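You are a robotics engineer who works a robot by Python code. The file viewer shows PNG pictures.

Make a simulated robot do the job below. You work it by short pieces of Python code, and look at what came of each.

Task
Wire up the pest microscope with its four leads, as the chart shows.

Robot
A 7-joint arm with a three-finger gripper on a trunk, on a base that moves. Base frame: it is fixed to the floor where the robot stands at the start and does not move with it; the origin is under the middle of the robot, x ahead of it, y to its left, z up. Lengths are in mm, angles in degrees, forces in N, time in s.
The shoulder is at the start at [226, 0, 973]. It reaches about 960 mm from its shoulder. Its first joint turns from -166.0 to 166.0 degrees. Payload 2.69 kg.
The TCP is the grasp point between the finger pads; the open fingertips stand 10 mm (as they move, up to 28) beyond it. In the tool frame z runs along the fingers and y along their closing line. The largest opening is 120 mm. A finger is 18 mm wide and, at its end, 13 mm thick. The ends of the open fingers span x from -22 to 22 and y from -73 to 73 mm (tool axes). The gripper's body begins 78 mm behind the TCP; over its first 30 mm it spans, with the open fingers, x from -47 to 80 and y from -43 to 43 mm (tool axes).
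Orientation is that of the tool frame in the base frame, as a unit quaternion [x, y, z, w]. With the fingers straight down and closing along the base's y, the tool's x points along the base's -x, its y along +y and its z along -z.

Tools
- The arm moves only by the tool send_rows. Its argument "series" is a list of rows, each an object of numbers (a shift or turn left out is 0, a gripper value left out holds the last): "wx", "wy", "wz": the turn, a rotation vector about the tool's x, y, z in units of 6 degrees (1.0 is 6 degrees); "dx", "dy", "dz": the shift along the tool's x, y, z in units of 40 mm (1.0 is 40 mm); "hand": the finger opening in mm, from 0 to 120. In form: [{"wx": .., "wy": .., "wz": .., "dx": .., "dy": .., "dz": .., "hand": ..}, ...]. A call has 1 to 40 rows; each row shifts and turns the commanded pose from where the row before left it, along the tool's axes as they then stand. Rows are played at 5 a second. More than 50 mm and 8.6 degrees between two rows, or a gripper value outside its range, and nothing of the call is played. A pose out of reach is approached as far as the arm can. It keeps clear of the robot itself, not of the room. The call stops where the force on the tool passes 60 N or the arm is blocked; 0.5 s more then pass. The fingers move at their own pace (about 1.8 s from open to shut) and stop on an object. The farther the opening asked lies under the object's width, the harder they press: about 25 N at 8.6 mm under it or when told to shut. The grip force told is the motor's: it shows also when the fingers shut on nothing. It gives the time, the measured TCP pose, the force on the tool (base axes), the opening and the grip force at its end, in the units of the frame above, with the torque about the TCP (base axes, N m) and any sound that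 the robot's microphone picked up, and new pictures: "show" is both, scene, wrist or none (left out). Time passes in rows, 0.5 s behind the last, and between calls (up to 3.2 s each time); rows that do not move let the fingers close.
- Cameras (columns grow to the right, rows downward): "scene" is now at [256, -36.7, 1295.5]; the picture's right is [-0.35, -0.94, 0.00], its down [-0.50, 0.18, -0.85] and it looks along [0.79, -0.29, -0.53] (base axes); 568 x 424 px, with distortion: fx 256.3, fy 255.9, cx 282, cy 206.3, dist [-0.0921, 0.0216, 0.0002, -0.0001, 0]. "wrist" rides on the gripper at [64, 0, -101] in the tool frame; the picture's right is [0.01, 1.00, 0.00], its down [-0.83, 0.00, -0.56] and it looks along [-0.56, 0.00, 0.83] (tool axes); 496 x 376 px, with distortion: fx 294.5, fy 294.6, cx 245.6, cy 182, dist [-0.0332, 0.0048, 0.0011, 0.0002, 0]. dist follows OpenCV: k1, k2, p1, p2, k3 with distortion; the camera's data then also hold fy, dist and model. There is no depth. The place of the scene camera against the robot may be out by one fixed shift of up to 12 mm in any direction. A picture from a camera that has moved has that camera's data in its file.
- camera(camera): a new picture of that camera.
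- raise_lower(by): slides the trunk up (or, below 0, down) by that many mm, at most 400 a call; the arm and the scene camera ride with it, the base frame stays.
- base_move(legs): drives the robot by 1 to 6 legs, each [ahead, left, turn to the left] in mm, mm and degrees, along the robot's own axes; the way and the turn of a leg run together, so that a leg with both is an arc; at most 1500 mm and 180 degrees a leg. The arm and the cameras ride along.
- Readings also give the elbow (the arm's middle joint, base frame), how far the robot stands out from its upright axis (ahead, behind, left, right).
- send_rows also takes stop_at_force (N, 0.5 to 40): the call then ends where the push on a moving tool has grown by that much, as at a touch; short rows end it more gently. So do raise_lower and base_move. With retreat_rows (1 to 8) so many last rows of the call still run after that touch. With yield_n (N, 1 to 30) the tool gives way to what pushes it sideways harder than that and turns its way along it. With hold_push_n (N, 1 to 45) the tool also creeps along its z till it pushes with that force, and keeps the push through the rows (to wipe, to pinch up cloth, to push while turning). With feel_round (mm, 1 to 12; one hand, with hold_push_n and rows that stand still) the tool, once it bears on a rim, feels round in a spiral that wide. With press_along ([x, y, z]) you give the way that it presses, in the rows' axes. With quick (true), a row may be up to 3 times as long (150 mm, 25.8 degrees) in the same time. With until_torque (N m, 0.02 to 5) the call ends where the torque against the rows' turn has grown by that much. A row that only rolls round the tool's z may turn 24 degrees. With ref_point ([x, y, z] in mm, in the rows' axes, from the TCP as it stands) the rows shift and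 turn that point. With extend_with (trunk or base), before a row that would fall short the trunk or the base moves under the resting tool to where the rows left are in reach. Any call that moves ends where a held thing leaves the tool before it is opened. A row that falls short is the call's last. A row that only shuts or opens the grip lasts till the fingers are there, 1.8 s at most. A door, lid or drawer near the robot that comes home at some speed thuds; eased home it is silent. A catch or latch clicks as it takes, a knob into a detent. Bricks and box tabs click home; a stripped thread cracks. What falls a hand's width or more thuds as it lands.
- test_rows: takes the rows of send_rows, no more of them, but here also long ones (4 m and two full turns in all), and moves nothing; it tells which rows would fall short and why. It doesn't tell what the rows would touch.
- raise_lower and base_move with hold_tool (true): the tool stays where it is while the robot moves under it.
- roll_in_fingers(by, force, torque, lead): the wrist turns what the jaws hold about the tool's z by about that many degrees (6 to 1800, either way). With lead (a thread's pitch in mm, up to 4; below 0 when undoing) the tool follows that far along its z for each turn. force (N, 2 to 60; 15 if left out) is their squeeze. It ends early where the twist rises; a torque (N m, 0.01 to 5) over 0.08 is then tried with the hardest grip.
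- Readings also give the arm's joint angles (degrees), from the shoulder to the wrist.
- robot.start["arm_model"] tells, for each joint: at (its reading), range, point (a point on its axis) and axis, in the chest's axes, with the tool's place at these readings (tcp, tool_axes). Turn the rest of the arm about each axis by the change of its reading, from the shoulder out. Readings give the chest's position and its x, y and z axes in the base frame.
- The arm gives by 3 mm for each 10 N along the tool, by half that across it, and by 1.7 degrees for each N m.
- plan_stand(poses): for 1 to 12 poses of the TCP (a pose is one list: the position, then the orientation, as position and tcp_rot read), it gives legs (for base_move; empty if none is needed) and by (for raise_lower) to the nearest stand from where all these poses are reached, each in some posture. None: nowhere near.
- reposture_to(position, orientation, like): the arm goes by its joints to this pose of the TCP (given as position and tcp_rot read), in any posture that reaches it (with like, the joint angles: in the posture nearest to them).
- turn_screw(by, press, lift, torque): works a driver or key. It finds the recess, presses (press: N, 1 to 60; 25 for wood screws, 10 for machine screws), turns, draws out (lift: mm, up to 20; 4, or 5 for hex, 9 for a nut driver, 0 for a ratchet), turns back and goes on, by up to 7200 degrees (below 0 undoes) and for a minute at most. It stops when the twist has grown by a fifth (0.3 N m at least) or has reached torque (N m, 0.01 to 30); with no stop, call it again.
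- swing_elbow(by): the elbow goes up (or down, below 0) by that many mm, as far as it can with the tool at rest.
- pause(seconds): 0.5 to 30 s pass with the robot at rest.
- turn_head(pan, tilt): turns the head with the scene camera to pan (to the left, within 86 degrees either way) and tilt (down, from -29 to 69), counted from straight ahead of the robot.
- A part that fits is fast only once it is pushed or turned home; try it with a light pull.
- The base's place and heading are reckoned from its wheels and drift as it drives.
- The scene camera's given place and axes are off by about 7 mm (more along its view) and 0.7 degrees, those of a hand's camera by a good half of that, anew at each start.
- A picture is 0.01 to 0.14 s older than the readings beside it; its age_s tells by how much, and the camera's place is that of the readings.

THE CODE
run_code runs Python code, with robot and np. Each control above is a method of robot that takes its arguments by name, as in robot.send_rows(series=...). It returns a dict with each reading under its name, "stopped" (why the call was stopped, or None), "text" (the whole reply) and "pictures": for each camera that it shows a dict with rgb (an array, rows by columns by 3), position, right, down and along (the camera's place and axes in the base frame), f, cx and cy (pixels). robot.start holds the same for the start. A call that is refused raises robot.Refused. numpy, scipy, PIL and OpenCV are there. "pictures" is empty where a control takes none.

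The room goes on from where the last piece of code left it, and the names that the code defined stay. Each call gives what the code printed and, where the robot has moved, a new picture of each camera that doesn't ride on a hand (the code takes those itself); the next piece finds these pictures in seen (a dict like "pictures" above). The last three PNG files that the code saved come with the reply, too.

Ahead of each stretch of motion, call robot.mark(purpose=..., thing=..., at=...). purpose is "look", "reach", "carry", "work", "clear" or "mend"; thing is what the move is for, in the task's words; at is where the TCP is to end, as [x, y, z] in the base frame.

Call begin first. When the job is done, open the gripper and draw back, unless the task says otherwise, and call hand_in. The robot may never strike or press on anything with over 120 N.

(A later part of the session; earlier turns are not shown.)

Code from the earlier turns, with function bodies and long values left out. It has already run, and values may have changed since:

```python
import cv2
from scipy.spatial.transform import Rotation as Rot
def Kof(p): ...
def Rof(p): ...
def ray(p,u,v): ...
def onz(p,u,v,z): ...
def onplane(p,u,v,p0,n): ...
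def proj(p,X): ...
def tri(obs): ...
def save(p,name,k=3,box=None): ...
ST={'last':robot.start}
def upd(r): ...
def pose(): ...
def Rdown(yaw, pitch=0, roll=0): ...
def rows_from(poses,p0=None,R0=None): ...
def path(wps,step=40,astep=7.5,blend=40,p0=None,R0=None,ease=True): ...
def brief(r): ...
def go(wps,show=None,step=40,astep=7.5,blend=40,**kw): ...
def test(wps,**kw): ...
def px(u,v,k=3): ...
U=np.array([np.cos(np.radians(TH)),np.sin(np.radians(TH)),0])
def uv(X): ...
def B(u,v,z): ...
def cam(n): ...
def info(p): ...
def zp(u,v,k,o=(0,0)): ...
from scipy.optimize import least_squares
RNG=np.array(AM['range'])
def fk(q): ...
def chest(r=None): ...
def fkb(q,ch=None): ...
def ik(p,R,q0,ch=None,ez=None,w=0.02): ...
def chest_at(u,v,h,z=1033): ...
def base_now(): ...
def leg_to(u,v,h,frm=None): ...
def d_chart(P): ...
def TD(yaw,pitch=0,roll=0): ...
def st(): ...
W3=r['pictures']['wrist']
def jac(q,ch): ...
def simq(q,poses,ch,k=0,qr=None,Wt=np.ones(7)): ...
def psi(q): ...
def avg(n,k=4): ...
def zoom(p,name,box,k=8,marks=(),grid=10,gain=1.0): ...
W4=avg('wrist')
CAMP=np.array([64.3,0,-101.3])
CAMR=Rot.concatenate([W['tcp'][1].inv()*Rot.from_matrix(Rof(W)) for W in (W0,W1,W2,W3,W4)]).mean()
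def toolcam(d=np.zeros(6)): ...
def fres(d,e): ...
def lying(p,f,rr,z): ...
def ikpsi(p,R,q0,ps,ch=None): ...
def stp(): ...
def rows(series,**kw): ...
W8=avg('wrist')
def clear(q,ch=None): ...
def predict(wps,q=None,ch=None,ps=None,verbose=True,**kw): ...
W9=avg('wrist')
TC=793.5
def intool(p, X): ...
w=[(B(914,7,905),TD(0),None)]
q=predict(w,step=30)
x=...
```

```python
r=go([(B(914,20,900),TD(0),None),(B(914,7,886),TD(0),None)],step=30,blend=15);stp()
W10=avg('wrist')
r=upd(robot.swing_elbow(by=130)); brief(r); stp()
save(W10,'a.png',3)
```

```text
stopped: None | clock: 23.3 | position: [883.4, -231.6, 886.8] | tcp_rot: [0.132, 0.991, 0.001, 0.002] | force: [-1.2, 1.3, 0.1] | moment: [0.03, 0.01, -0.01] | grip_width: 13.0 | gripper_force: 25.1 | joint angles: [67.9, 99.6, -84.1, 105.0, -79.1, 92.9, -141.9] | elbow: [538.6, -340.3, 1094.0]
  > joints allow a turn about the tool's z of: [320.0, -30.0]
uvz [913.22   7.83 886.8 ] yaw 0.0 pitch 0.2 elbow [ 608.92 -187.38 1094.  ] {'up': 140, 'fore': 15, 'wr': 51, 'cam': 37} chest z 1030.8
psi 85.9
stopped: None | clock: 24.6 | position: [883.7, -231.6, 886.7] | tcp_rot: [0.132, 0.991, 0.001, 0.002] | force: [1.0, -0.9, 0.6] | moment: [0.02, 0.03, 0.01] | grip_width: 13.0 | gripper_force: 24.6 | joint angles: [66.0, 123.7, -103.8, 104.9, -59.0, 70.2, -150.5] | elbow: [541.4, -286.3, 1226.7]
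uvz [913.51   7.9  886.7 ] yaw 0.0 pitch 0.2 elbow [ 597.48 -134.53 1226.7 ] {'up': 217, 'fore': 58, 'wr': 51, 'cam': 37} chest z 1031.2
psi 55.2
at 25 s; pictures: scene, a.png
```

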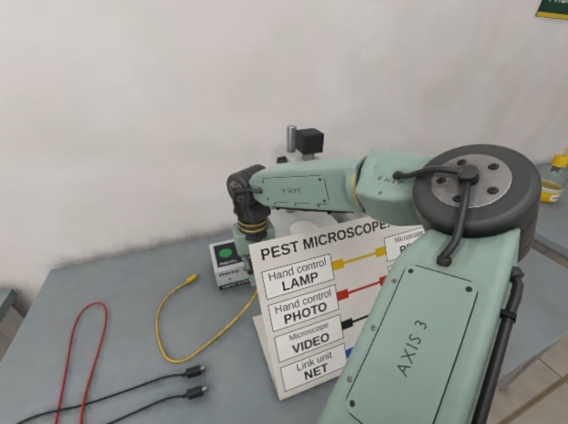

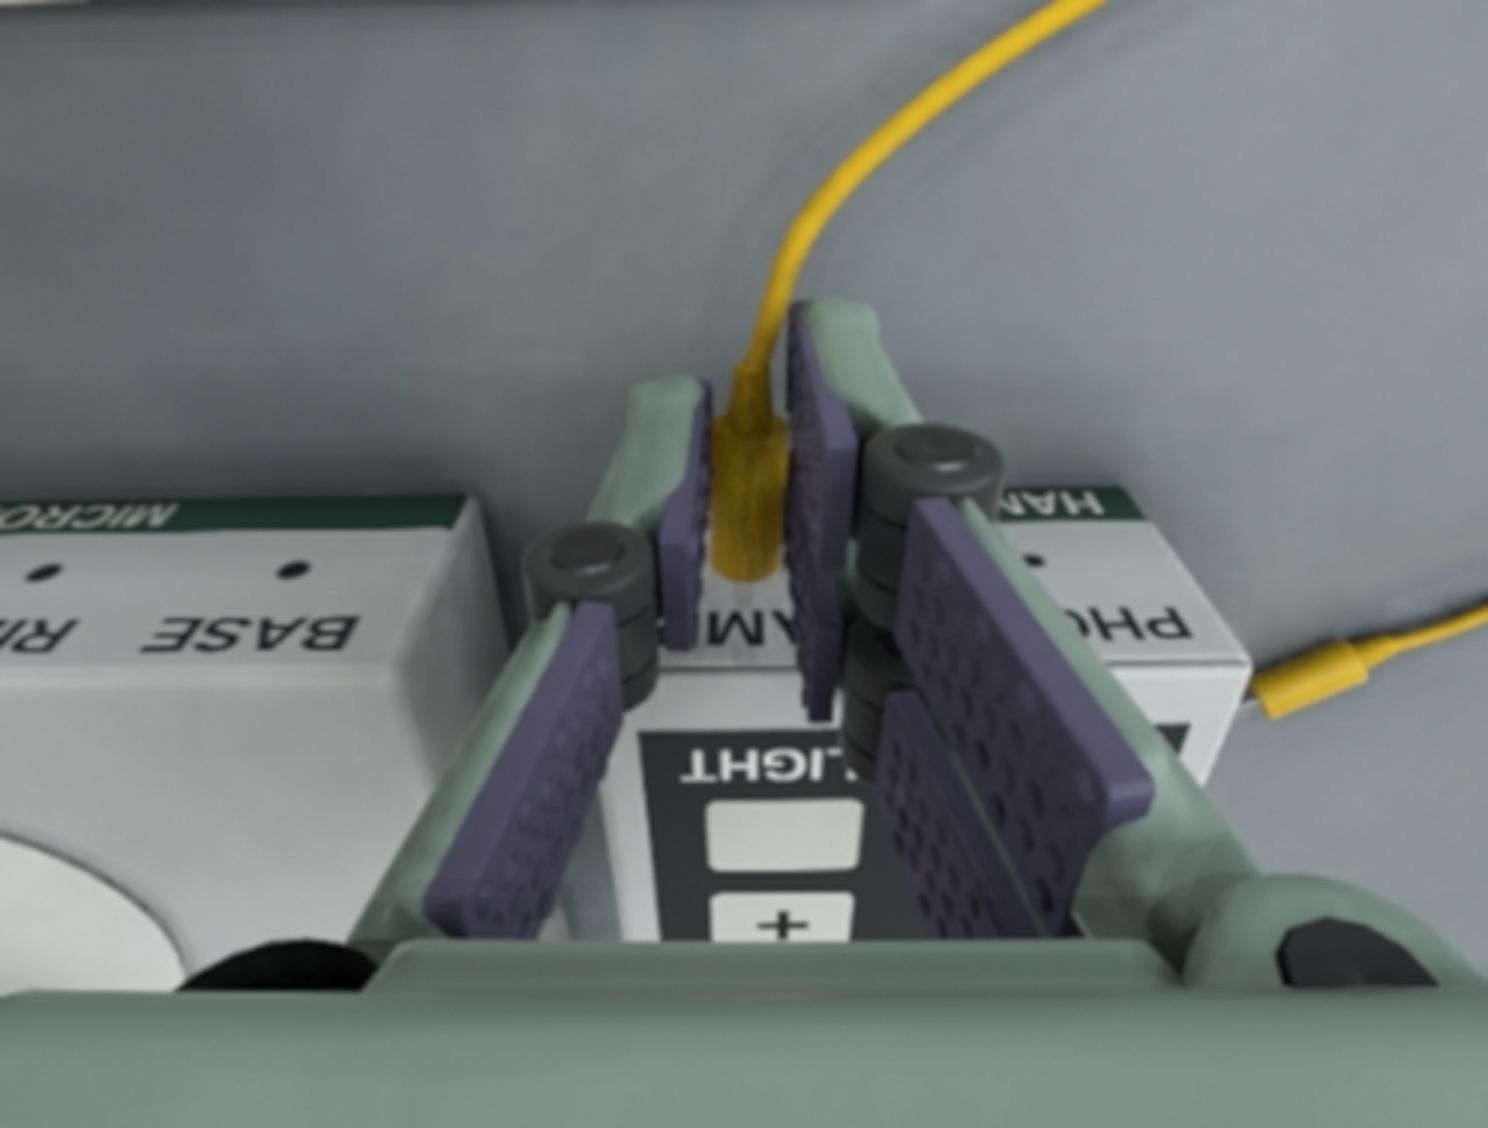

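```python
def blob(p,u,v,rad=7,show=False):
    g=p['rgb'].astype(float).mean(2); x0,y0=int(round(u))-rad,int(round(v))-rad; w=g[y0:y0+2*rad+1,x0:x0+2*rad+1]
    bg=np.percentile(w,60); m=np.clip(bg-w,0,None); m=np.clip(m-0.35*m.max(),0,None)
    from scipy.ndimage import label
    lb,n=label(m>0); yy,xx=np.mgrid[:w.shape[0],:w.shape[1]]
    k=min(range(1,n+1),key=lambda i:((yy-rad)**2+(xx-rad)**2)[lb==i].min()); m=m*(lb==k)
    return x0+(m*xx).sum()/m.sum(),y0+(m*yy).sum()/m.sum()
for n,a,b in [('BASE',(60.6,229.6),px(293,570)),('RING',(10.2,245.8),px(43,573))]:
    a=blob(W9,*a);b=blob(W10,*b);X,e=tri([(W9,*a),(W10,*b)]);print(n,a,b,uv(X),np.round(e,2))
for n,b in dict(micL=(470,496),micM=(0,500),hcL=(1128,487)).items(): print(n,uv(onz(W10,*px(*b),TC)))
r=go([(B(915,7,857),TD(0),None)],step=15);stp()
W11=avg('wrist');zoom(W11,'a.png',(205,160,295,260),10)
```

```text
BASE (np.float64(60.615910187808204), np.float64(229.58588185919632)) (np.float64(97.38701064853622), np.float64(189.55993294216262)) [959.51 -89.2  832.55] [0.82 0.82]
RING (np.float64(10.148681250169417), np.float64(245.86061641050662)) (np.float64(14.266140527761362), np.float64(190.49633209331432)) [ 960.16 -144.7   832.81] [0.8 0.8]
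micL [963.26 -60.9  793.5 ]
micM [ 964.38 -183.94  793.5 ]
hcL [960.   106.24 793.5 ]
stopped: None | clock: 25.7 | position: [884.9, -234.3, 856.7] | tcp_rot: [0.132, 0.991, -0.001, -0.001] | force: [0.2, 0.1, -0.6] | moment: [0.01, 0.04, 0.02] | grip_width: 13.0 | gripper_force: 25.0 | joint angles: [66.1, 115.9, -101.7, 105.4, -67.2, 73.2, -146.6] | elbow: [543.4, -310.7, 1182.6]
  > joints allow a turn about the tool's z of: [320.0, -30.0]
uvz [915.38   5.61 856.7 ] yaw 0.0 pitch -0.1 elbow [ 605.8  -157.55 1182.6 ] {'up': 185, 'fore': 27, 'wr': 53, 'cam': 54} chest z 1031.3
psi 62.5
at 26 s; pictures: scene, a.png
```

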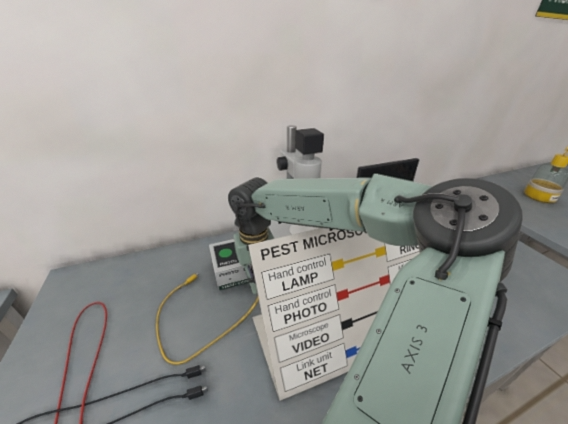

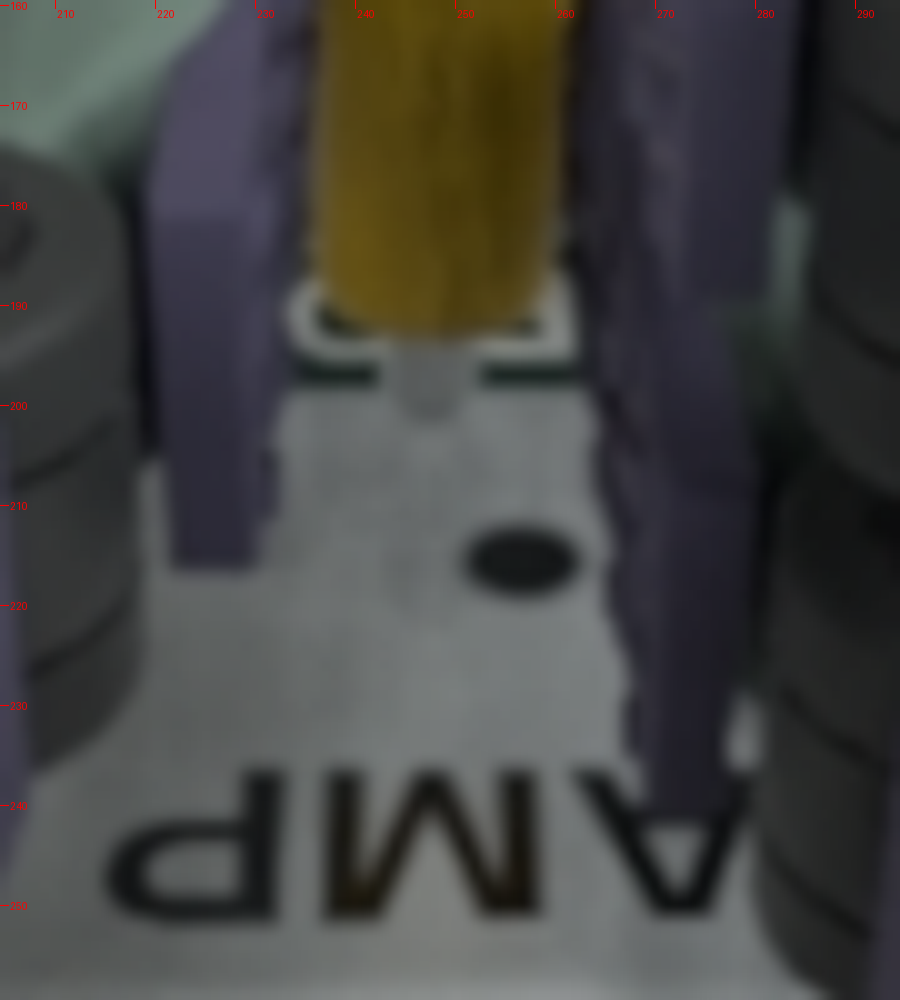

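```python
def camtcp(p):
    R=Rot.from_matrix(Rof(p))*CAMR.inv(); return p['position']-R.apply(CAMP),R
for n in range(4,12):
    W=globals()['W%d'%n]; a,A=camtcp(W); p,R=W['tcp']; print(n,uv(a),uv(p),uv(a-p),(A*R.inv()).as_rotvec(degrees=True),(A*TD(0).inv()).as_rotvec(degrees=True))
save(W11,'a.png',3)
```

```text
4 [985.5  205.99 903.16] [986.1  206.65 903.4 ] [-0.6  -0.66 -0.24] [-0.07 -0.01 -0.02] [  -0.43    0.11 -116.94]
5 [977.55 204.8  849.16] [977.92 203.19 850.8 ] [-0.37  1.61 -1.64] [0.   0.06 0.04] [   0.23    0.14 -115.85]
6 [979.53 206.02 829.1 ] [979.9  207.35 829.2 ] [-0.37 -1.33 -0.1 ] [-0.11  0.   -0.06] [  -0.08   -0.11 -115.59]
7 [979.54 208.67 830.43] [978.61 209.8  831.  ] [ 0.93 -1.13 -0.57] [-0.04  0.06  0.07] [  -0.1    -0.14 -115.46]
8 [979.68 208.51 830.32] [978.66 209.61 830.8 ] [ 1.01 -1.09 -0.48] [-0.03  0.06  0.07] [  -0.1    -0.12 -115.46]
9 [915.54  89.8  910.77] [916.65  91.03 909.7 ] [-1.11 -1.22  1.07] [0.05 0.05 0.04] [  0.07   0.29 -19.95]
10 [913.26   6.4  885.49] [913.22   7.83 886.8 ] [ 0.03 -1.42 -1.31] [0.09 0.02 0.04] [ 0.17 -0.22  0.04]
11 [914.83   3.92 855.74] [915.38   5.61 856.7 ] [-0.55 -1.69 -0.96] [-0.03  0.05 -0.03] [-0.13  0.18 -0.03]
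at 26 s; pictures: a.png
```

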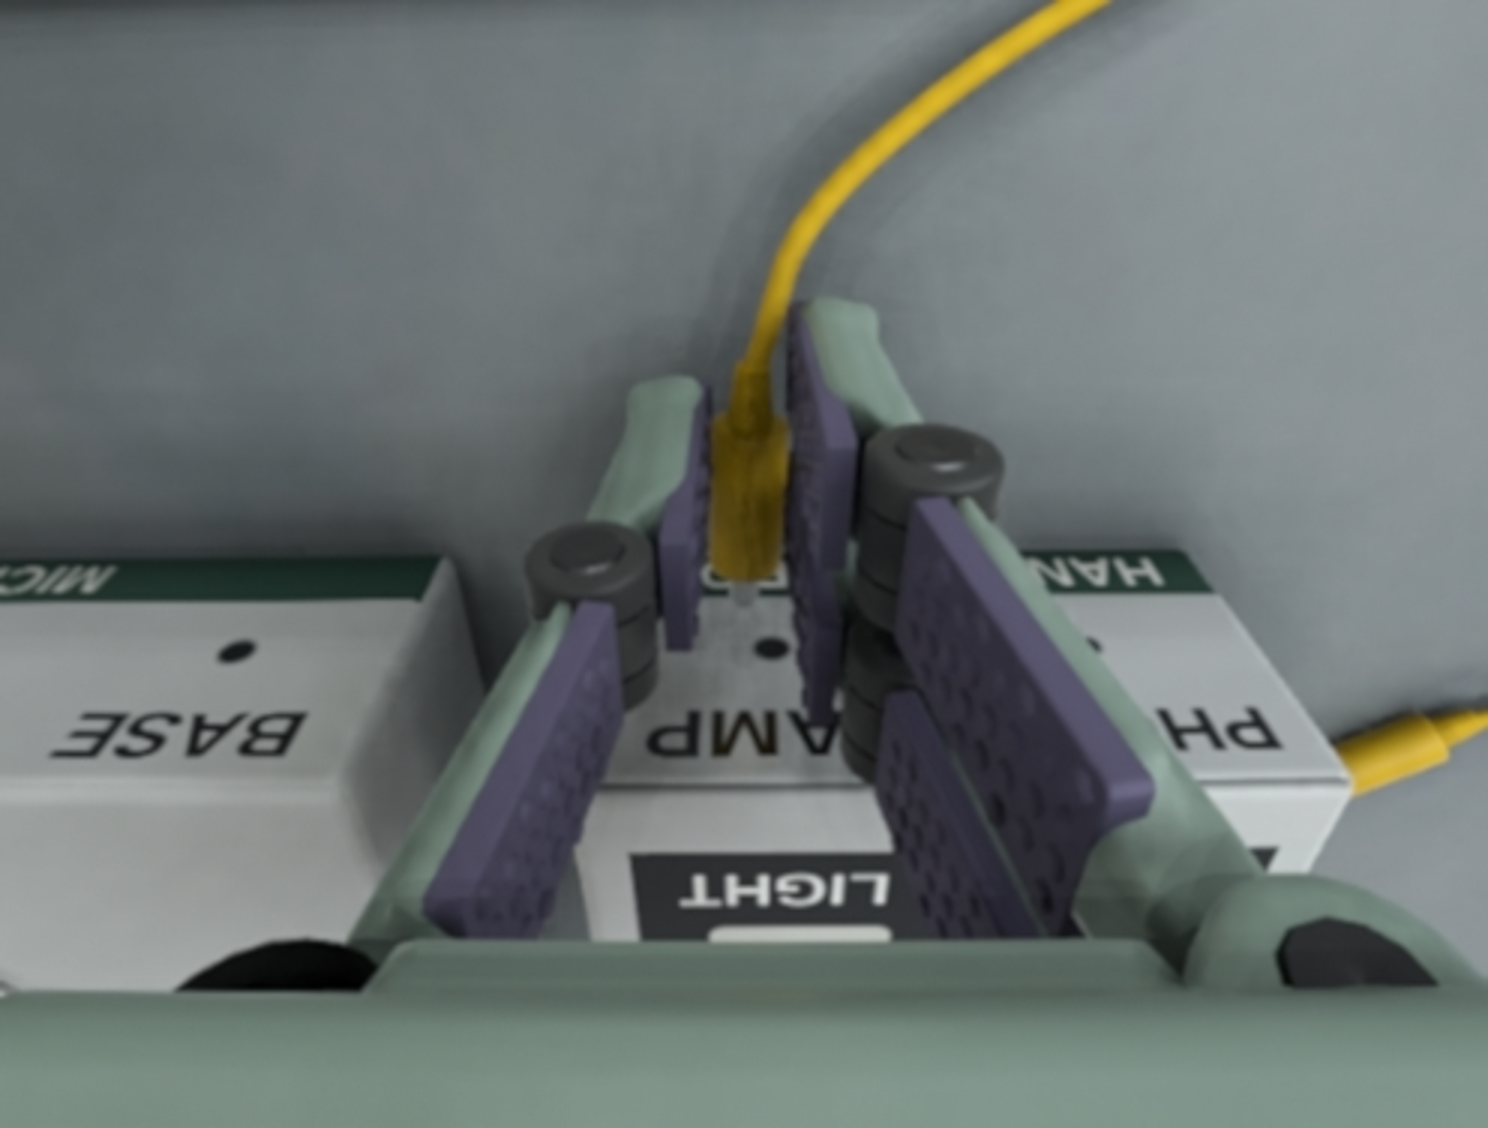

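```python
def corner(p,u,v,win=3):
    g=cv2.cvtColor(p['rgb'],cv2.COLOR_RGB2GRAY); c=cv2.cornerSubPix(g,np.array([[[u,v]]],np.float32),(win,win),(-1,-1),(3,50,0.001))[0,0]; return float(c[0]),float(c[1])
CAMP=np.array([64.2,-0.6,-101.2])
PIC={n:globals()['W%d'%n] for n in range(3,12)}
OBS={'BASE':{9:blob(W9,60.6,229.6),10:blob(W10,*px(293,570)),11:blob(W11,*px(236,651))},
'RING':{9:blob(W9,10.2,245.8),10:blob(W10,*px(43,573))},
'LAMP':{9:blob(W9,167.7,194.6),11:blob(W11,256.7,215.7,8)},
'blackFR':{9:corner(W9,137.8,249.5),10:corner(W10,*px(640,733)),11:corner(W11,*px(631,855))},
'bandHL':{10:corner(W10,*px(1146,519)),11:corner(W11,*px(1213,592))},
'bandML':{9:corner(W9,99.5,207.5),10:corner(W10,*px(452,528)),11:corner(W11,*px(420,599))},
'plus':{3:blob(W3,*px(1358,827)),9:blob(W9,*px(643,883),9),10:blob(W10,*px(783,925),9)},
'foot':{3:corner(W3,*px(895,647)),4:corner(W4,*px(621,845)),9:corner(W9,*px(422,82))},
'yF':{3:(431.5,124.7),4:(239.7,130.3),5:(246.7,160.5),6:(245,186),7:(248.3,188)},
'yR':{3:(452,103.7),4:(238.6,92.5),5:(246.7,115),6:(245.2,138),7:(249,141.5)}}
def prior(W):
    a,A=camtcp(W);p,R=W['tcp'];return (a+p)/2,Rot.concatenate([A,R]).mean()
def mkcam(W,p,R,d):
    C=(R*CAMR*Rot.from_rotvec(d[3:],degrees=True)).as_matrix(); c=dict(W); c.update(position=p+R.apply(CAMP+CAMR.apply(d[:3])),right=C[:,0],down=C[:,1],along=C[:,2]); return c
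def BA(PIC,OBS,d0=np.zeros(6),sd=np.array([3,3,3,.3,.3,.3]),sp=0.6,sr=0.12,spx=0.35,extra=None,verbose=True):
    ks=sorted({k for o in OBS.values() for k in o});ns=list(OBS);pr={k:prior(PIC[k]) for k in ks}
    X0=[tri([(mkcam(PIC[k],*pr[k],d0),*o) for k,o in OBS[n].items()])[0] for n in ns]
    def un(x):
        d=x[:6];e=x[6:6+6*len(ks)].reshape(-1,6);X=x[6+6*len(ks):].reshape(-1,3)
        P={k:(pr[k][0]+e[i,:3],Rot.from_rotvec(e[i,3:],degrees=True)*pr[k][1]) for i,k in enumerate(ks)}
        return d,e,dict(zip(ns,X)),P,{k:mkcam(PIC[k],*P[k],d) for k in ks}
    def f(x):
        d,e,X,P,C=un(x);r=[(d-d0)/sd,(e/np.array([sp]*3+[sr]*3)).ravel()]
        for n in ns:
            for k,o in OBS[n].items(): r.append((proj(C[k],X[n])[0]-o)/spx)
        if extra: r.append(np.atleast_1d(extra(d,X,P,C)))
        return np.concatenate(r)
    s=least_squares(f,np.r_[d0,np.zeros(6*len(ks)),np.ravel(X0)],loss='soft_l1',f_scale=2.0,x_scale='jac')
    d,e,X,P,C=un(s.x);cov=np.linalg.inv(s.jac.T@s.jac);sg=np.sqrt(np.diag(cov))
    if verbose:
        print('mount',d,sg[:6],'cost',2*s.cost)
        for n in ns: print(n,uv(X[n]),[round(float(np.linalg.norm(proj(C[k],X[n])[0]-o)),1) for k,o in OBS[n].items()])
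        for k in ks: print(k,uv(P[k][0]),e[ks.index(k)])
    return d,X,P,C
d,X,P,C=BA(PIC,OBS)
def tool(P,k,x): return P[k][1].inv().apply(x-P[k][0])
print('plug front in hand',tool(P,7,X['yF']),tool(P,7,X['yR']),'socket in hand',tool(P,11,X['LAMP']))
```

```text
mount [-1.97 -2.41 -1.42  0.2   0.06  0.41] [1.05 2.07 2.73 0.21 0.2  0.26] cost 34.69158482717812
BASE [958.26 -93.95 827.16] [0.3, 0.0, 0.1]
RING [ 958.86 -151.26  826.99] [0.0, 0.0]
LAMP [957.77   9.51 826.64] [0.1, 0.1]
blackFR [974.08 -15.43 861.19] [0.4, 0.3, 0.1]
bandHL [953.9   99.28 814.7 ] [0.1, 0.1]
bandML [958.92 -63.44 809.98] [0.2, 0.1, 0.2]
plus [1041.35   15.72  861.98] [0.4, 0.9, 0.5]
foot [847.24  37.82 790.18] [0.6, 0.1, 0.2]
yF [968.85 188.52 800.59] [0.1, 0.2, 0.1, 0.1, 0.1]
yR [981.01 213.56 800.47] [0.1, 0.5, 0.1, 0.0, 0.2]
3 [ 761.66  229.09 1000.85] [ 0.38 -0.55  0.15 -0.06 -0.13 -0.09]
4 [985.   205.66 903.35] [-1.2  -0.26  0.02  0.    0.04 -0.03]
5 [977.89 203.84 850.14] [-0.15 -0.03  0.11 -0.    0.01 -0.  ]
6 [980.31 206.86 828.96] [ 0.36  0.17 -0.24  0.01 -0.01 -0.  ]
7 [979.71 209.92 830.48] [ 0.53  0.65 -0.28  0.01 -0.01  0.  ]
9 [915.91  91.07 910.96] [-0.14  0.41  0.67  0.   -0.03  0.05]
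10 [913.26   6.72 886.06] [-0.11 -0.69 -0.13 -0.04  0.1   0.04]
11 [915.04   5.33 856.03] [ 0.06  0.26 -0.24 -0.01  0.01 -0.  ]
plug front in hand [-23.95  -0.64  29.92] [ 3.89 -0.44 30.  ] socket in hand [-42.8    4.27  29.27]
at 26 s; pictures: none, as the robot has not moved
```

```python
D0=d.copy()
def mm(dx=0,dy=0,dz=0,wx=0,wy=0,wz=0,hand=None,n=1):
    row=dict(dx=dx/40/n,dy=dy/40/n,dz=dz/40/n,wx=wx/6/n,wy=wy/6/n,wz=wz/6/n)
    row={k:float(v) for k,v in row.items()}
    if hand is not None: row['hand']=float(hand)
    return [dict(row) for _ in range(n)]
r=rows(mm(dx=-5.5,dy=4.9,dz=-0.7,n=2))
W12=avg('wrist');PIC[12]=W12
TCAM=toolcam(D0)
zoom(W12,'a.png',(215,165,285,245),12,marks=proj(TCAM,[[x,-0.7,30] for x in(-24,-33.3,-37.3)]))
print(blob(W12,247,208,7))
```

```text
stopped: None | clock: 26.6 | position: [890.9, -231.1, 857.7] | tcp_rot: [0.132, 0.991, -0.001, -0.001] | force: [-1.0, 1.0, -0.7] | moment: [-0.02, -0.01, 0.01] | grip_width: 13.0 | gripper_force: 25.3 | joint angles: [65.6, 112.8, -98.9, 104.5, -69.7, 76.5, -145.2] | elbow: [549.5, -316.9, 1164.7]
  > joints allow a turn about the tool's z of: [320.0, -30.0]
uvz [920.33  10.27 857.7 ] yaw 0.0 pitch -0.1 elbow [ 613.31 -161.94 1164.7 ] {'up': 171, 'fore': 26, 'wr': 59, 'cam': 58} chest z 1031.1
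psi 66.6
(np.float64(248.9075601762911), np.float64(207.92398387765095))
at 27 s; pictures: scene, a.png
```

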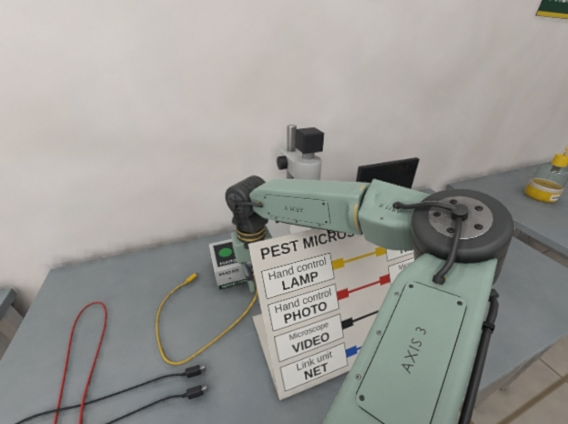

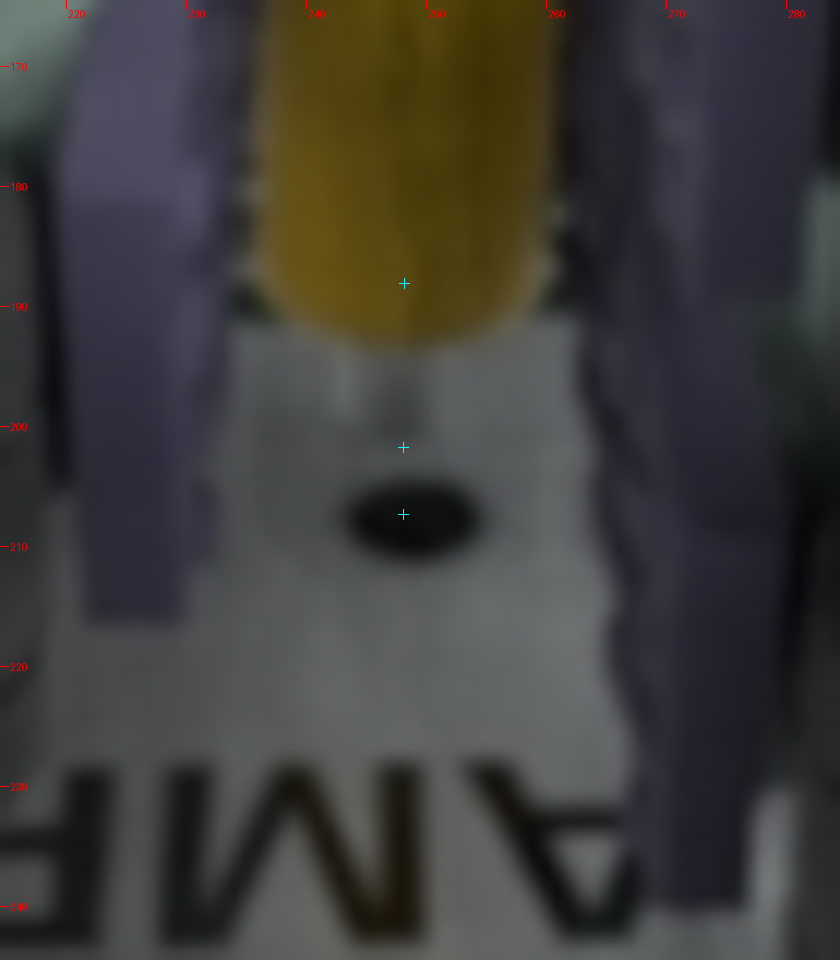

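```python
robot.mark(purpose='work',thing='yellow plug into hand control LAMP',at=B(934,11,857).round().tolist())
r=rows(mm(dx=-6.5,dy=0.8))
W13=avg('wrist');zoom(W13,'a.png',(215,165,285,245),12,marks=proj(TCAM,[[x,-0.7,30] for x in(-24,-33.3,-30.8)]),gain=1.5)
```

```text
stopped: None | clock: 27.1 | position: [895.4, -231.4, 857.9] | tcp_rot: [0.131, 0.991, -0.001, -0.004] | force: [-7.8, 2.0, 1.6] | moment: [0.1, 0.14, 0.02] | grip_width: 13.0 | gripper_force: 24.4 | joint angles: [64.8, 111.0, -98.2, 103.2, -70.8, 78.4, -145.1] | elbow: [552.9, -324.9, 1156.6]
  > joints allow a turn about the tool's z of: [320.0, -30.0]
uvz [924.75  11.16 857.9 ] yaw 0.1 pitch -0.4 elbow [ 618.69 -168.77 1156.6 ] {'up': 162, 'fore': 24, 'wr': 66, 'cam': 63} chest z 1032.7
psi 68.5
at 27 s; pictures: scene, a.png
```

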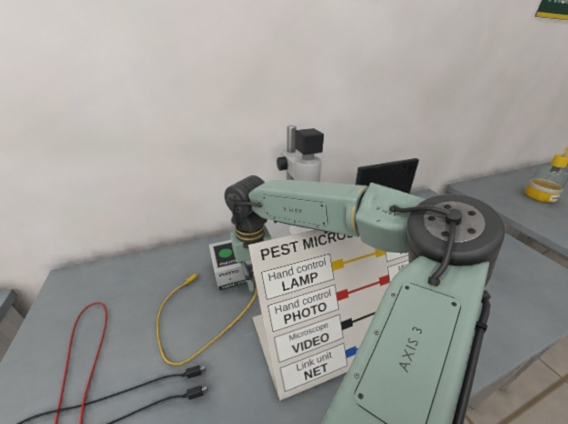

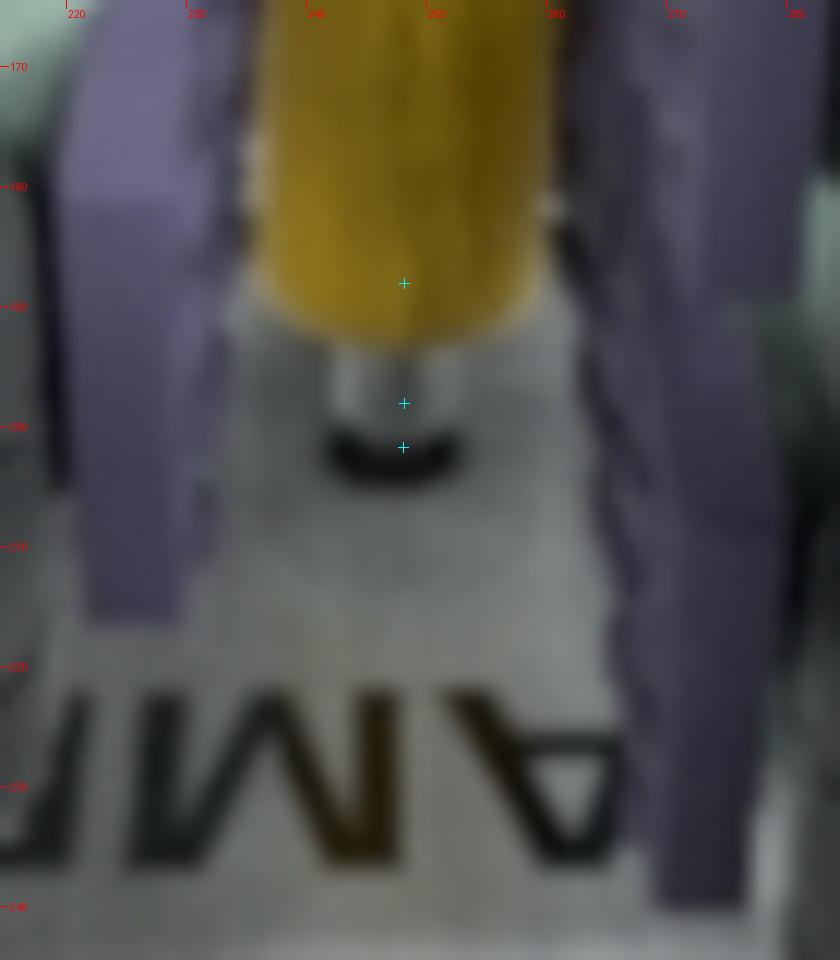

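```python
r=rows(mm(dx=1.0,dz=-2.5))
W14=avg('wrist');zoom(W14,'a.png',(215,165,285,245),12,gain=1.5)
```

```text
stopped: None | clock: 30.7 | position: [896.7, -231.9, 859.3] | tcp_rot: [0.131, 0.991, -0.001, -0.001] | force: [-1.9, 1.3, -3.3] | moment: [0.05, 0.09, 0.07] | grip_width: 13.0 | gripper_force: 25.1 | joint angles: [65.2, 109.6, -96.5, 103.2, -72.1, 79.9, -144.6] | elbow: [552.0, -322.5, 1149.6]
  > joints allow a turn about the tool's z of: [320.0, -30.0]
uvz [926.14  11.02 859.3 ] yaw 0.1 pitch -0.1 elbow [ 617.19 -166.69 1149.6 ] {'up': 158, 'fore': 22, 'wr': 65, 'cam': 62} chest z 1031.6
psi 70.6
at 31 s; pictures: scene, a.png
```

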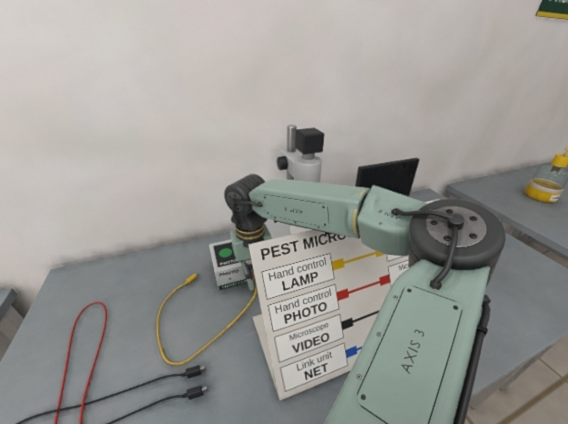

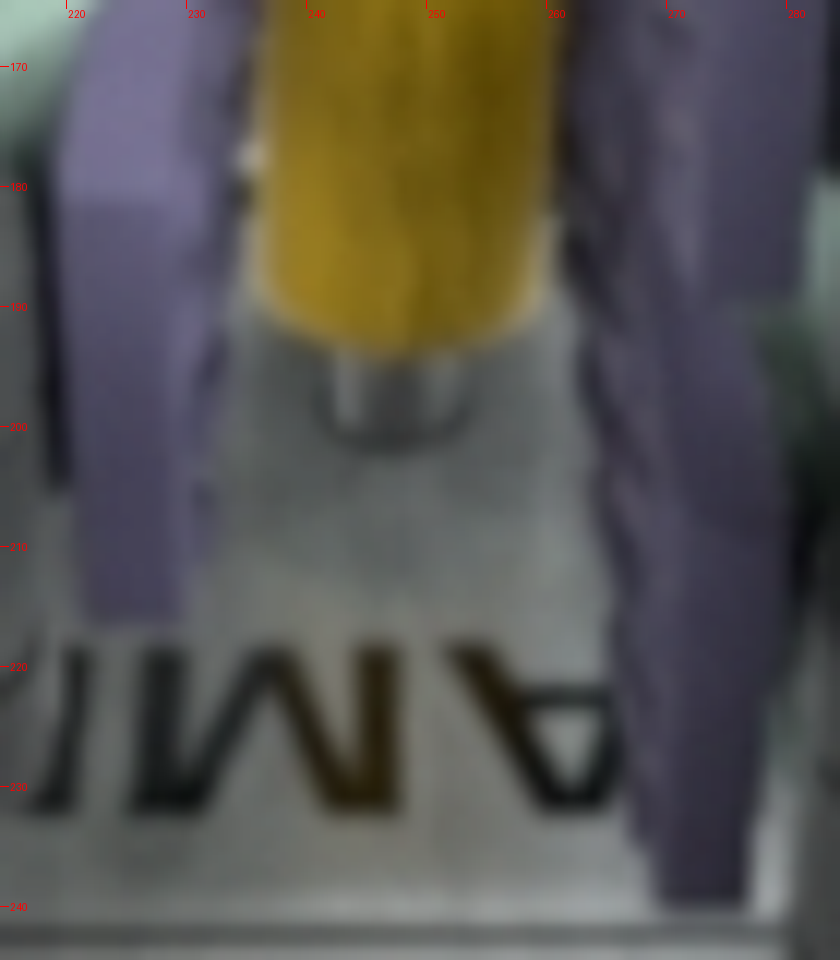

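```python
r=rows(mm(dx=-8.5,dz=0.6,dy=0.1))
W15=avg('wrist');zoom(W15,'a.png',(215,165,285,245),12,gain=1.5)
```

```text
stopped: None | clock: 31.4 | position: [900.1, -231.5, 858.4] | tcp_rot: [0.132, 0.991, -0.002, -0.005] | force: [-9.4, 2.4, 1.2] | moment: [0.07, 0.2, -0.03] | grip_width: 13.0 | gripper_force: 25.1 | joint angles: [64.1, 109.3, -96.9, 101.7, -72.0, 80.5, -145.0] | elbow: [557.6, -321.5, 1146.8]
  > joints allow a turn about the tool's z of: [320.0, -30.0]
uvz [929.31  12.3  858.4 ] yaw 0.0 pitch -0.5 elbow [ 622.33 -164.26 1146.8 ] {'up': 154, 'fore': 22, 'wr': 71, 'cam': 66} chest z 1031.8
psi 70.7
at 31 s; pictures: scene, a.png
```

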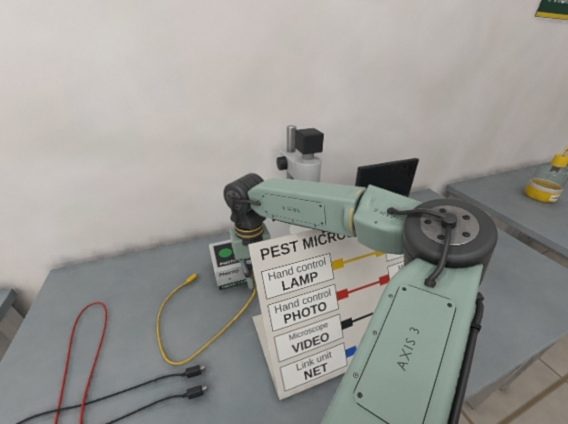

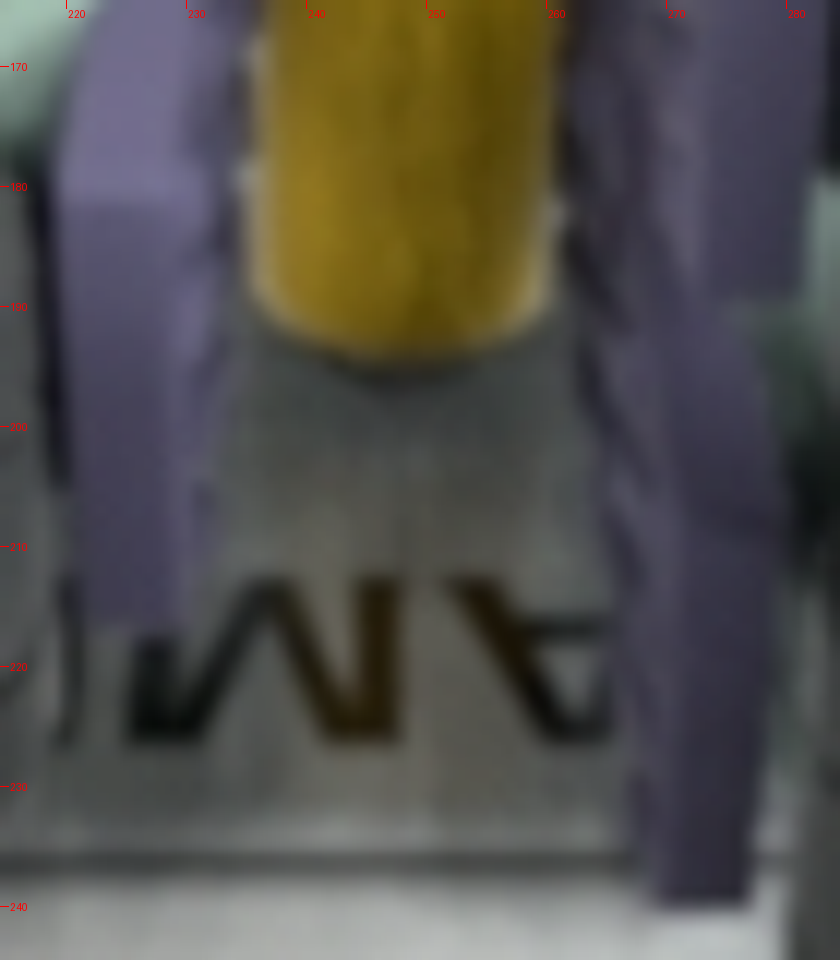

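```python
r=rows(mm(dx=-4))
W16=avg('wrist');zoom(W16,'a.png',(215,165,285,245),12,gain=1.5)
```

```text
stopped: None | clock: 31.9 | position: [903.6, -233.6, 858.3] | tcp_rot: [0.132, 0.991, -0.001, -0.008] | force: [-14.3, 2.5, 2.3] | moment: [0.08, 0.29, -0.01] | grip_width: 13.0 | gripper_force: 24.3 | joint angles: [63.5, 109.2, -97.0, 100.8, -71.9, 80.9, -145.3] | elbow: [564.1, -320.0, 1148.1]
  > joints allow a turn about the tool's z of: [320.0, -30.0]
  > heard: snap
uvz [933.24  11.19 858.3 ] yaw 0.0 pitch -0.9 elbow [ 628.21 -161.11 1148.1 ] {'up': 151, 'fore': 23, 'wr': 75, 'cam': 69} chest z 1031.8
psi 70.8
at 32 s; pictures: scene, a.png
```

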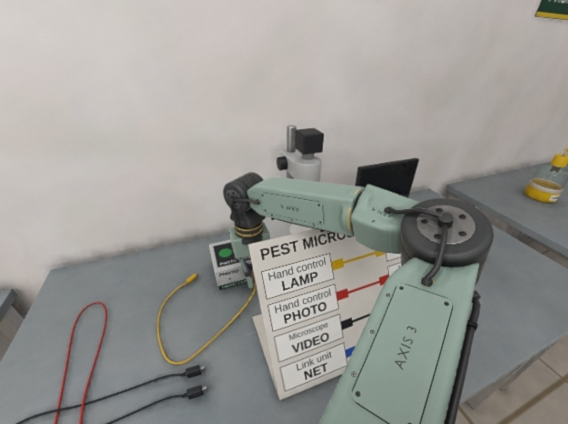

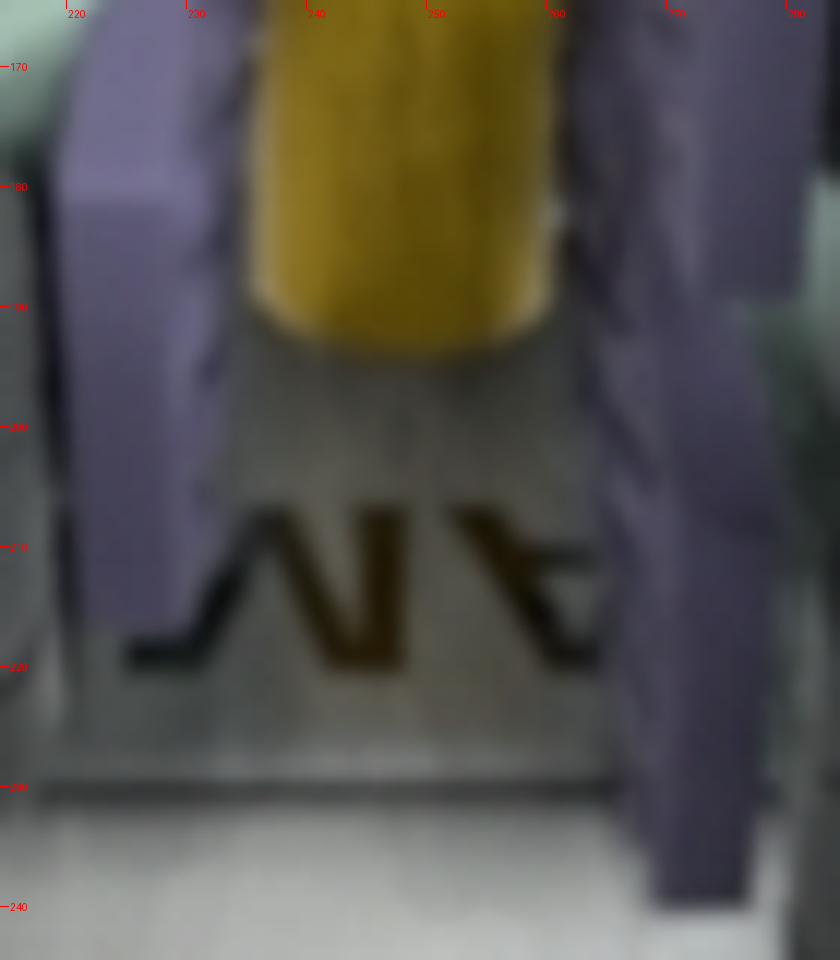

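```python
r=rows(mm(dx=5.5)+[{},{}])
W17=avg('wrist');zoom(W17,'a.png',(215,165,285,245),12,gain=1.5)
```

```text
stopped: None | clock: 32.6 | position: [903.3, -233.6, 857.8] | tcp_rot: [0.132, 0.991, -0.003, -0.001] | force: [1.4, -2.1, -0.2] | moment: [0.0, 0.06, -0.01] | grip_width: 13.0 | gripper_force: 24.8 | joint angles: [64.2, 109.3, -96.8, 101.8, -72.4, 80.1, -144.9] | elbow: [557.2, -320.4, 1146.4]
  > mean force: [-0.9, -1.18, -0.04]
  > joints allow a turn about the tool's z of: [320.0, -30.0]
uvz [932.95  11.11 857.8 ] yaw 0.0 pitch -0.1 elbow [ 621.66 -163.3  1146.4 ] {'up': 153, 'fore': 21, 'wr': 71, 'cam': 68} chest z 1031.1
psi 70.8
at 33 s; pictures: scene, a.png
```

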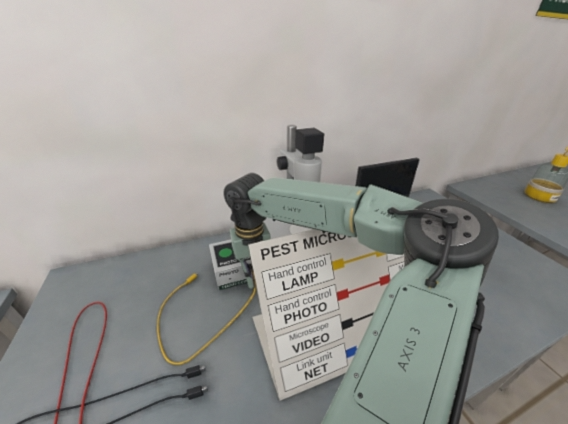

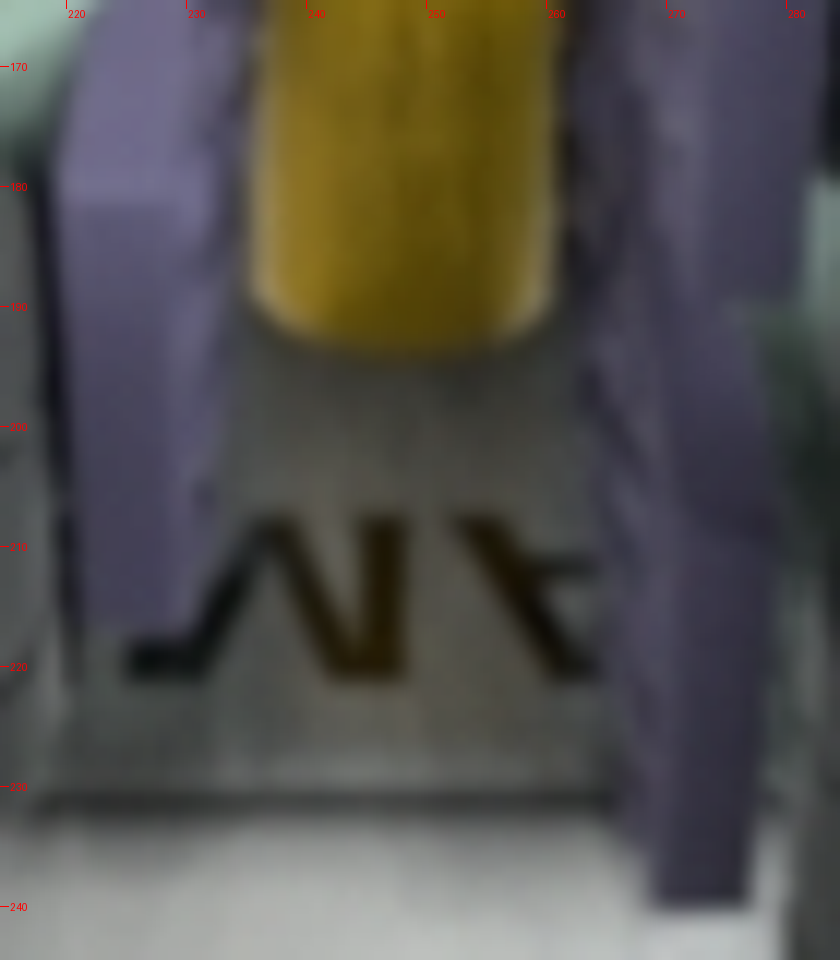

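```python
r=rows(mm(dx=1.5)+[{},{}])
W18=avg('wrist');zoom(W18,'a.png',(215,165,285,245),8,gain=1.5);save(W18,'b.png',2)
def cc(W): return mkcam(W,*prior(W),D0)
ZP=800.5
F,d,yaw=lying(cc(W10),px(1262,698),px(1360,662),ZP)
```

```text
stopped: None | clock: 33.3 | position: [903.5, -234.0, 857.1] | tcp_rot: [0.133, 0.991, -0.002, 0.001] | force: [5.1, -3.3, -1.0] | moment: [-0.04, -0.02, 0.02] | grip_width: 13.0 | gripper_force: 24.3 | joint angles: [64.4, 109.4, -96.7, 102.1, -72.6, 79.8, -144.7] | elbow: [553.1, -322.4, 1148.6]
  > mean force: [4.73, -3.37, -0.29]
  > joints allow a turn about the tool's z of: [320.0, -30.0]
uvz [933.25  10.77 857.1 ] yaw -0.1 pitch 0.1 elbow [ 618.23 -166.3  1148.6 ] {'up': 155, 'fore': 22, 'wr': 69, 'cam': 67} chest z 1031.2
psi 70.7
front [1024.41  158.96  800.5 ] len 27.7 yaw -60.6
at 33 s; pictures: scene, a.png, b.png
```

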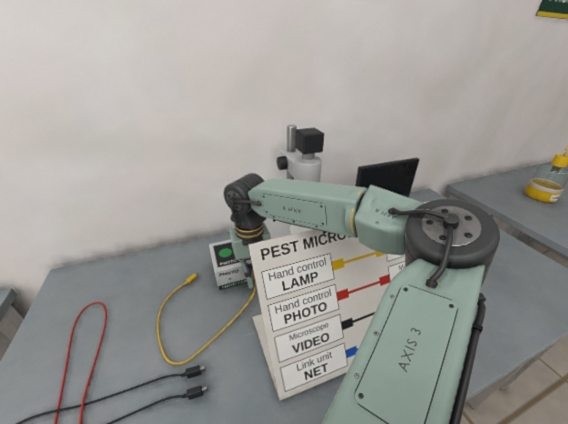

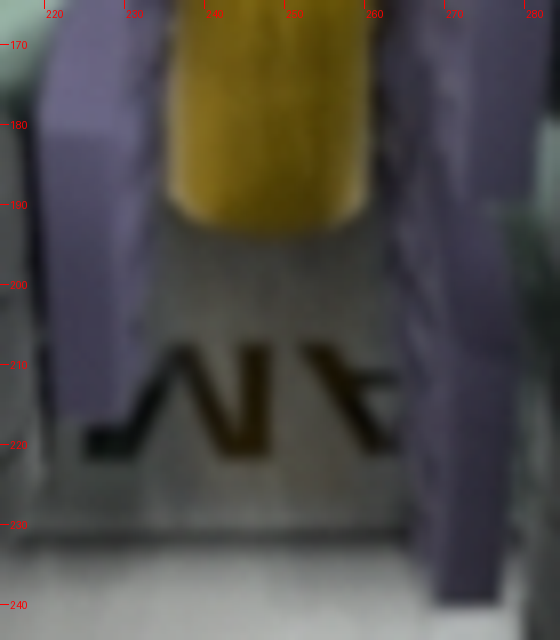

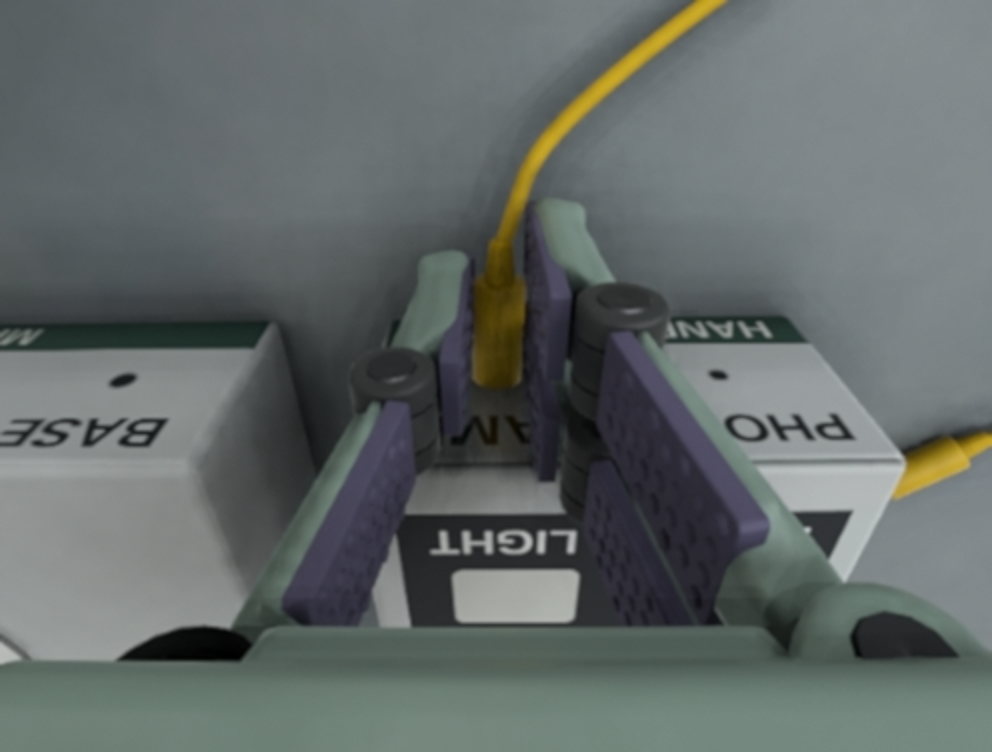

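```python
def predict(wps,q=None,ch=None,ps=None,pref=86,verbose=True,**kw):
    q=np.array(q if q is not None else ST['last']['joint angles'],float); p0,R0,_=fkb(q,ch); ps=ps or psi(q); mins={}
    for p,R,h in path(wps,p0=p0,R0=R0,**kw):
        ps+=np.clip(pref-ps,-3,3)
        q,e=ikpsi(p,R,q,ps,ch); c=clear(q,ch); c['lim']=np.min(np.minimum(q-RNG[:,0],RNG[:,1]-q)); c['err']=-e
        for k,v in c.items(): mins[k]=min(mins.get(k,1e9),v)
    if verbose: print('end',q.round(),'psi %.0f'%ps,'min',{k:round(float(v)) for k,v in mins.items()})
    return q
G=F-24*d
w=[(B(926,11,915),TD(0),None),(B(935,120,935),TD(-25),None),(np.r_[G[:2],915],TD(yaw),None)]
predict(w,step=35,pref=82);predict(w,step=35,pref=86)
robot.mark(purpose='clear',thing='yellow plug in LAMP',at=B(926,11,915).round().tolist())
r=rows(mm(dx=-1.2)+[dict(hand=30)])
```

```text
end [ 37. 104. -88.  83. -76.  94. -73.] psi 82 min {'up': 39, 'fore': 21, 'wr': 65, 'cam': 32, 'lim': 16, 'err': 0}
end [ 37. 101. -85.  83. -79.  96. -72.] psi 86 min {'up': 28, 'fore': 8, 'wr': 65, 'cam': 32, 'lim': 16, 'err': 0}
stopped: None | clock: 34.2 | position: [902.8, -232.7, 861.2] | tcp_rot: [0.133, 0.991, -0.002, 0.001] | force: [-0.1, -0.1, -0.4] | moment: [0.02, 0.01, 0.0] | grip_width: 30.0 | gripper_force: 0.0 | joint angles: [64.5, 109.5, -96.6, 102.3, -72.5, 79.8, -144.6] | elbow: [557.4, -322.8, 1148.3]
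  > joints allow a turn about the tool's z of: [320.0, -30.0]
uvz [932.23  11.84 861.2 ] yaw -0.1 pitch 0.1 elbow [ 622.48 -165.56 1148.3 ] {'up': 156, 'fore': 22, 'wr': 68, 'cam': 65} chest z 1031.3
psi 70.7
at 34 s; pictures: scene
```

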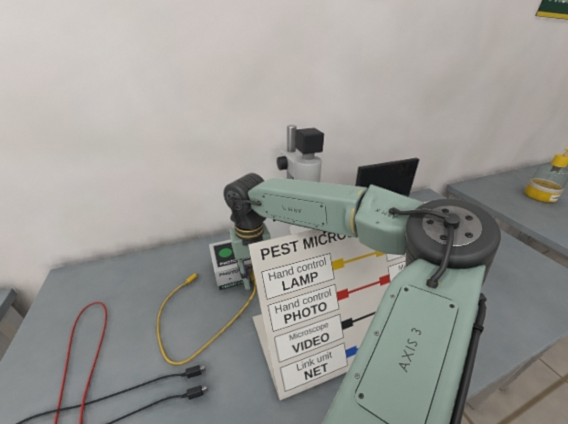

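```python
robot.mark(purpose='reach',thing='yellow lead, second plug',at=np.r_[G[:2],831].round().tolist())
w=[(B(926,11,915),TD(0),None),(B(935,120,938),TD(-25),None),(np.r_[G[:2],925],TD(yaw),None)]
r=go(w,step=35,blend=25);stp()
W19=avg('wrist');save(W19,'a.png',3)
```

```text
stopped: None | clock: 37.0 | position: [1023.7, -92.1, 922.4] | tcp_rot: [0.613, 0.79, -0.001, -0.004] | force: [0.1, 0.1, 1.0] | moment: [0.01, 0.0, -0.02] | grip_width: 30.0 | gripper_force: 0.1 | joint angles: [37.0, 109.9, -94.0, 82.1, -69.5, 89.3, -75.2] | elbow: [698.1, -238.3, 1154.3]
  > joints allow a turn about the tool's z of: [250.0, -100.0]
uvz [1012.09  179.2   922.4 ] yaw -60.4 pitch -0.3 elbow [ 736.14  -47.17 1154.3 ] {'up': 68, 'fore': 52, 'wr': 200, 'cam': 262} chest z 1033.1
psi 73.8
at 37 s; pictures: scene, a.png
```

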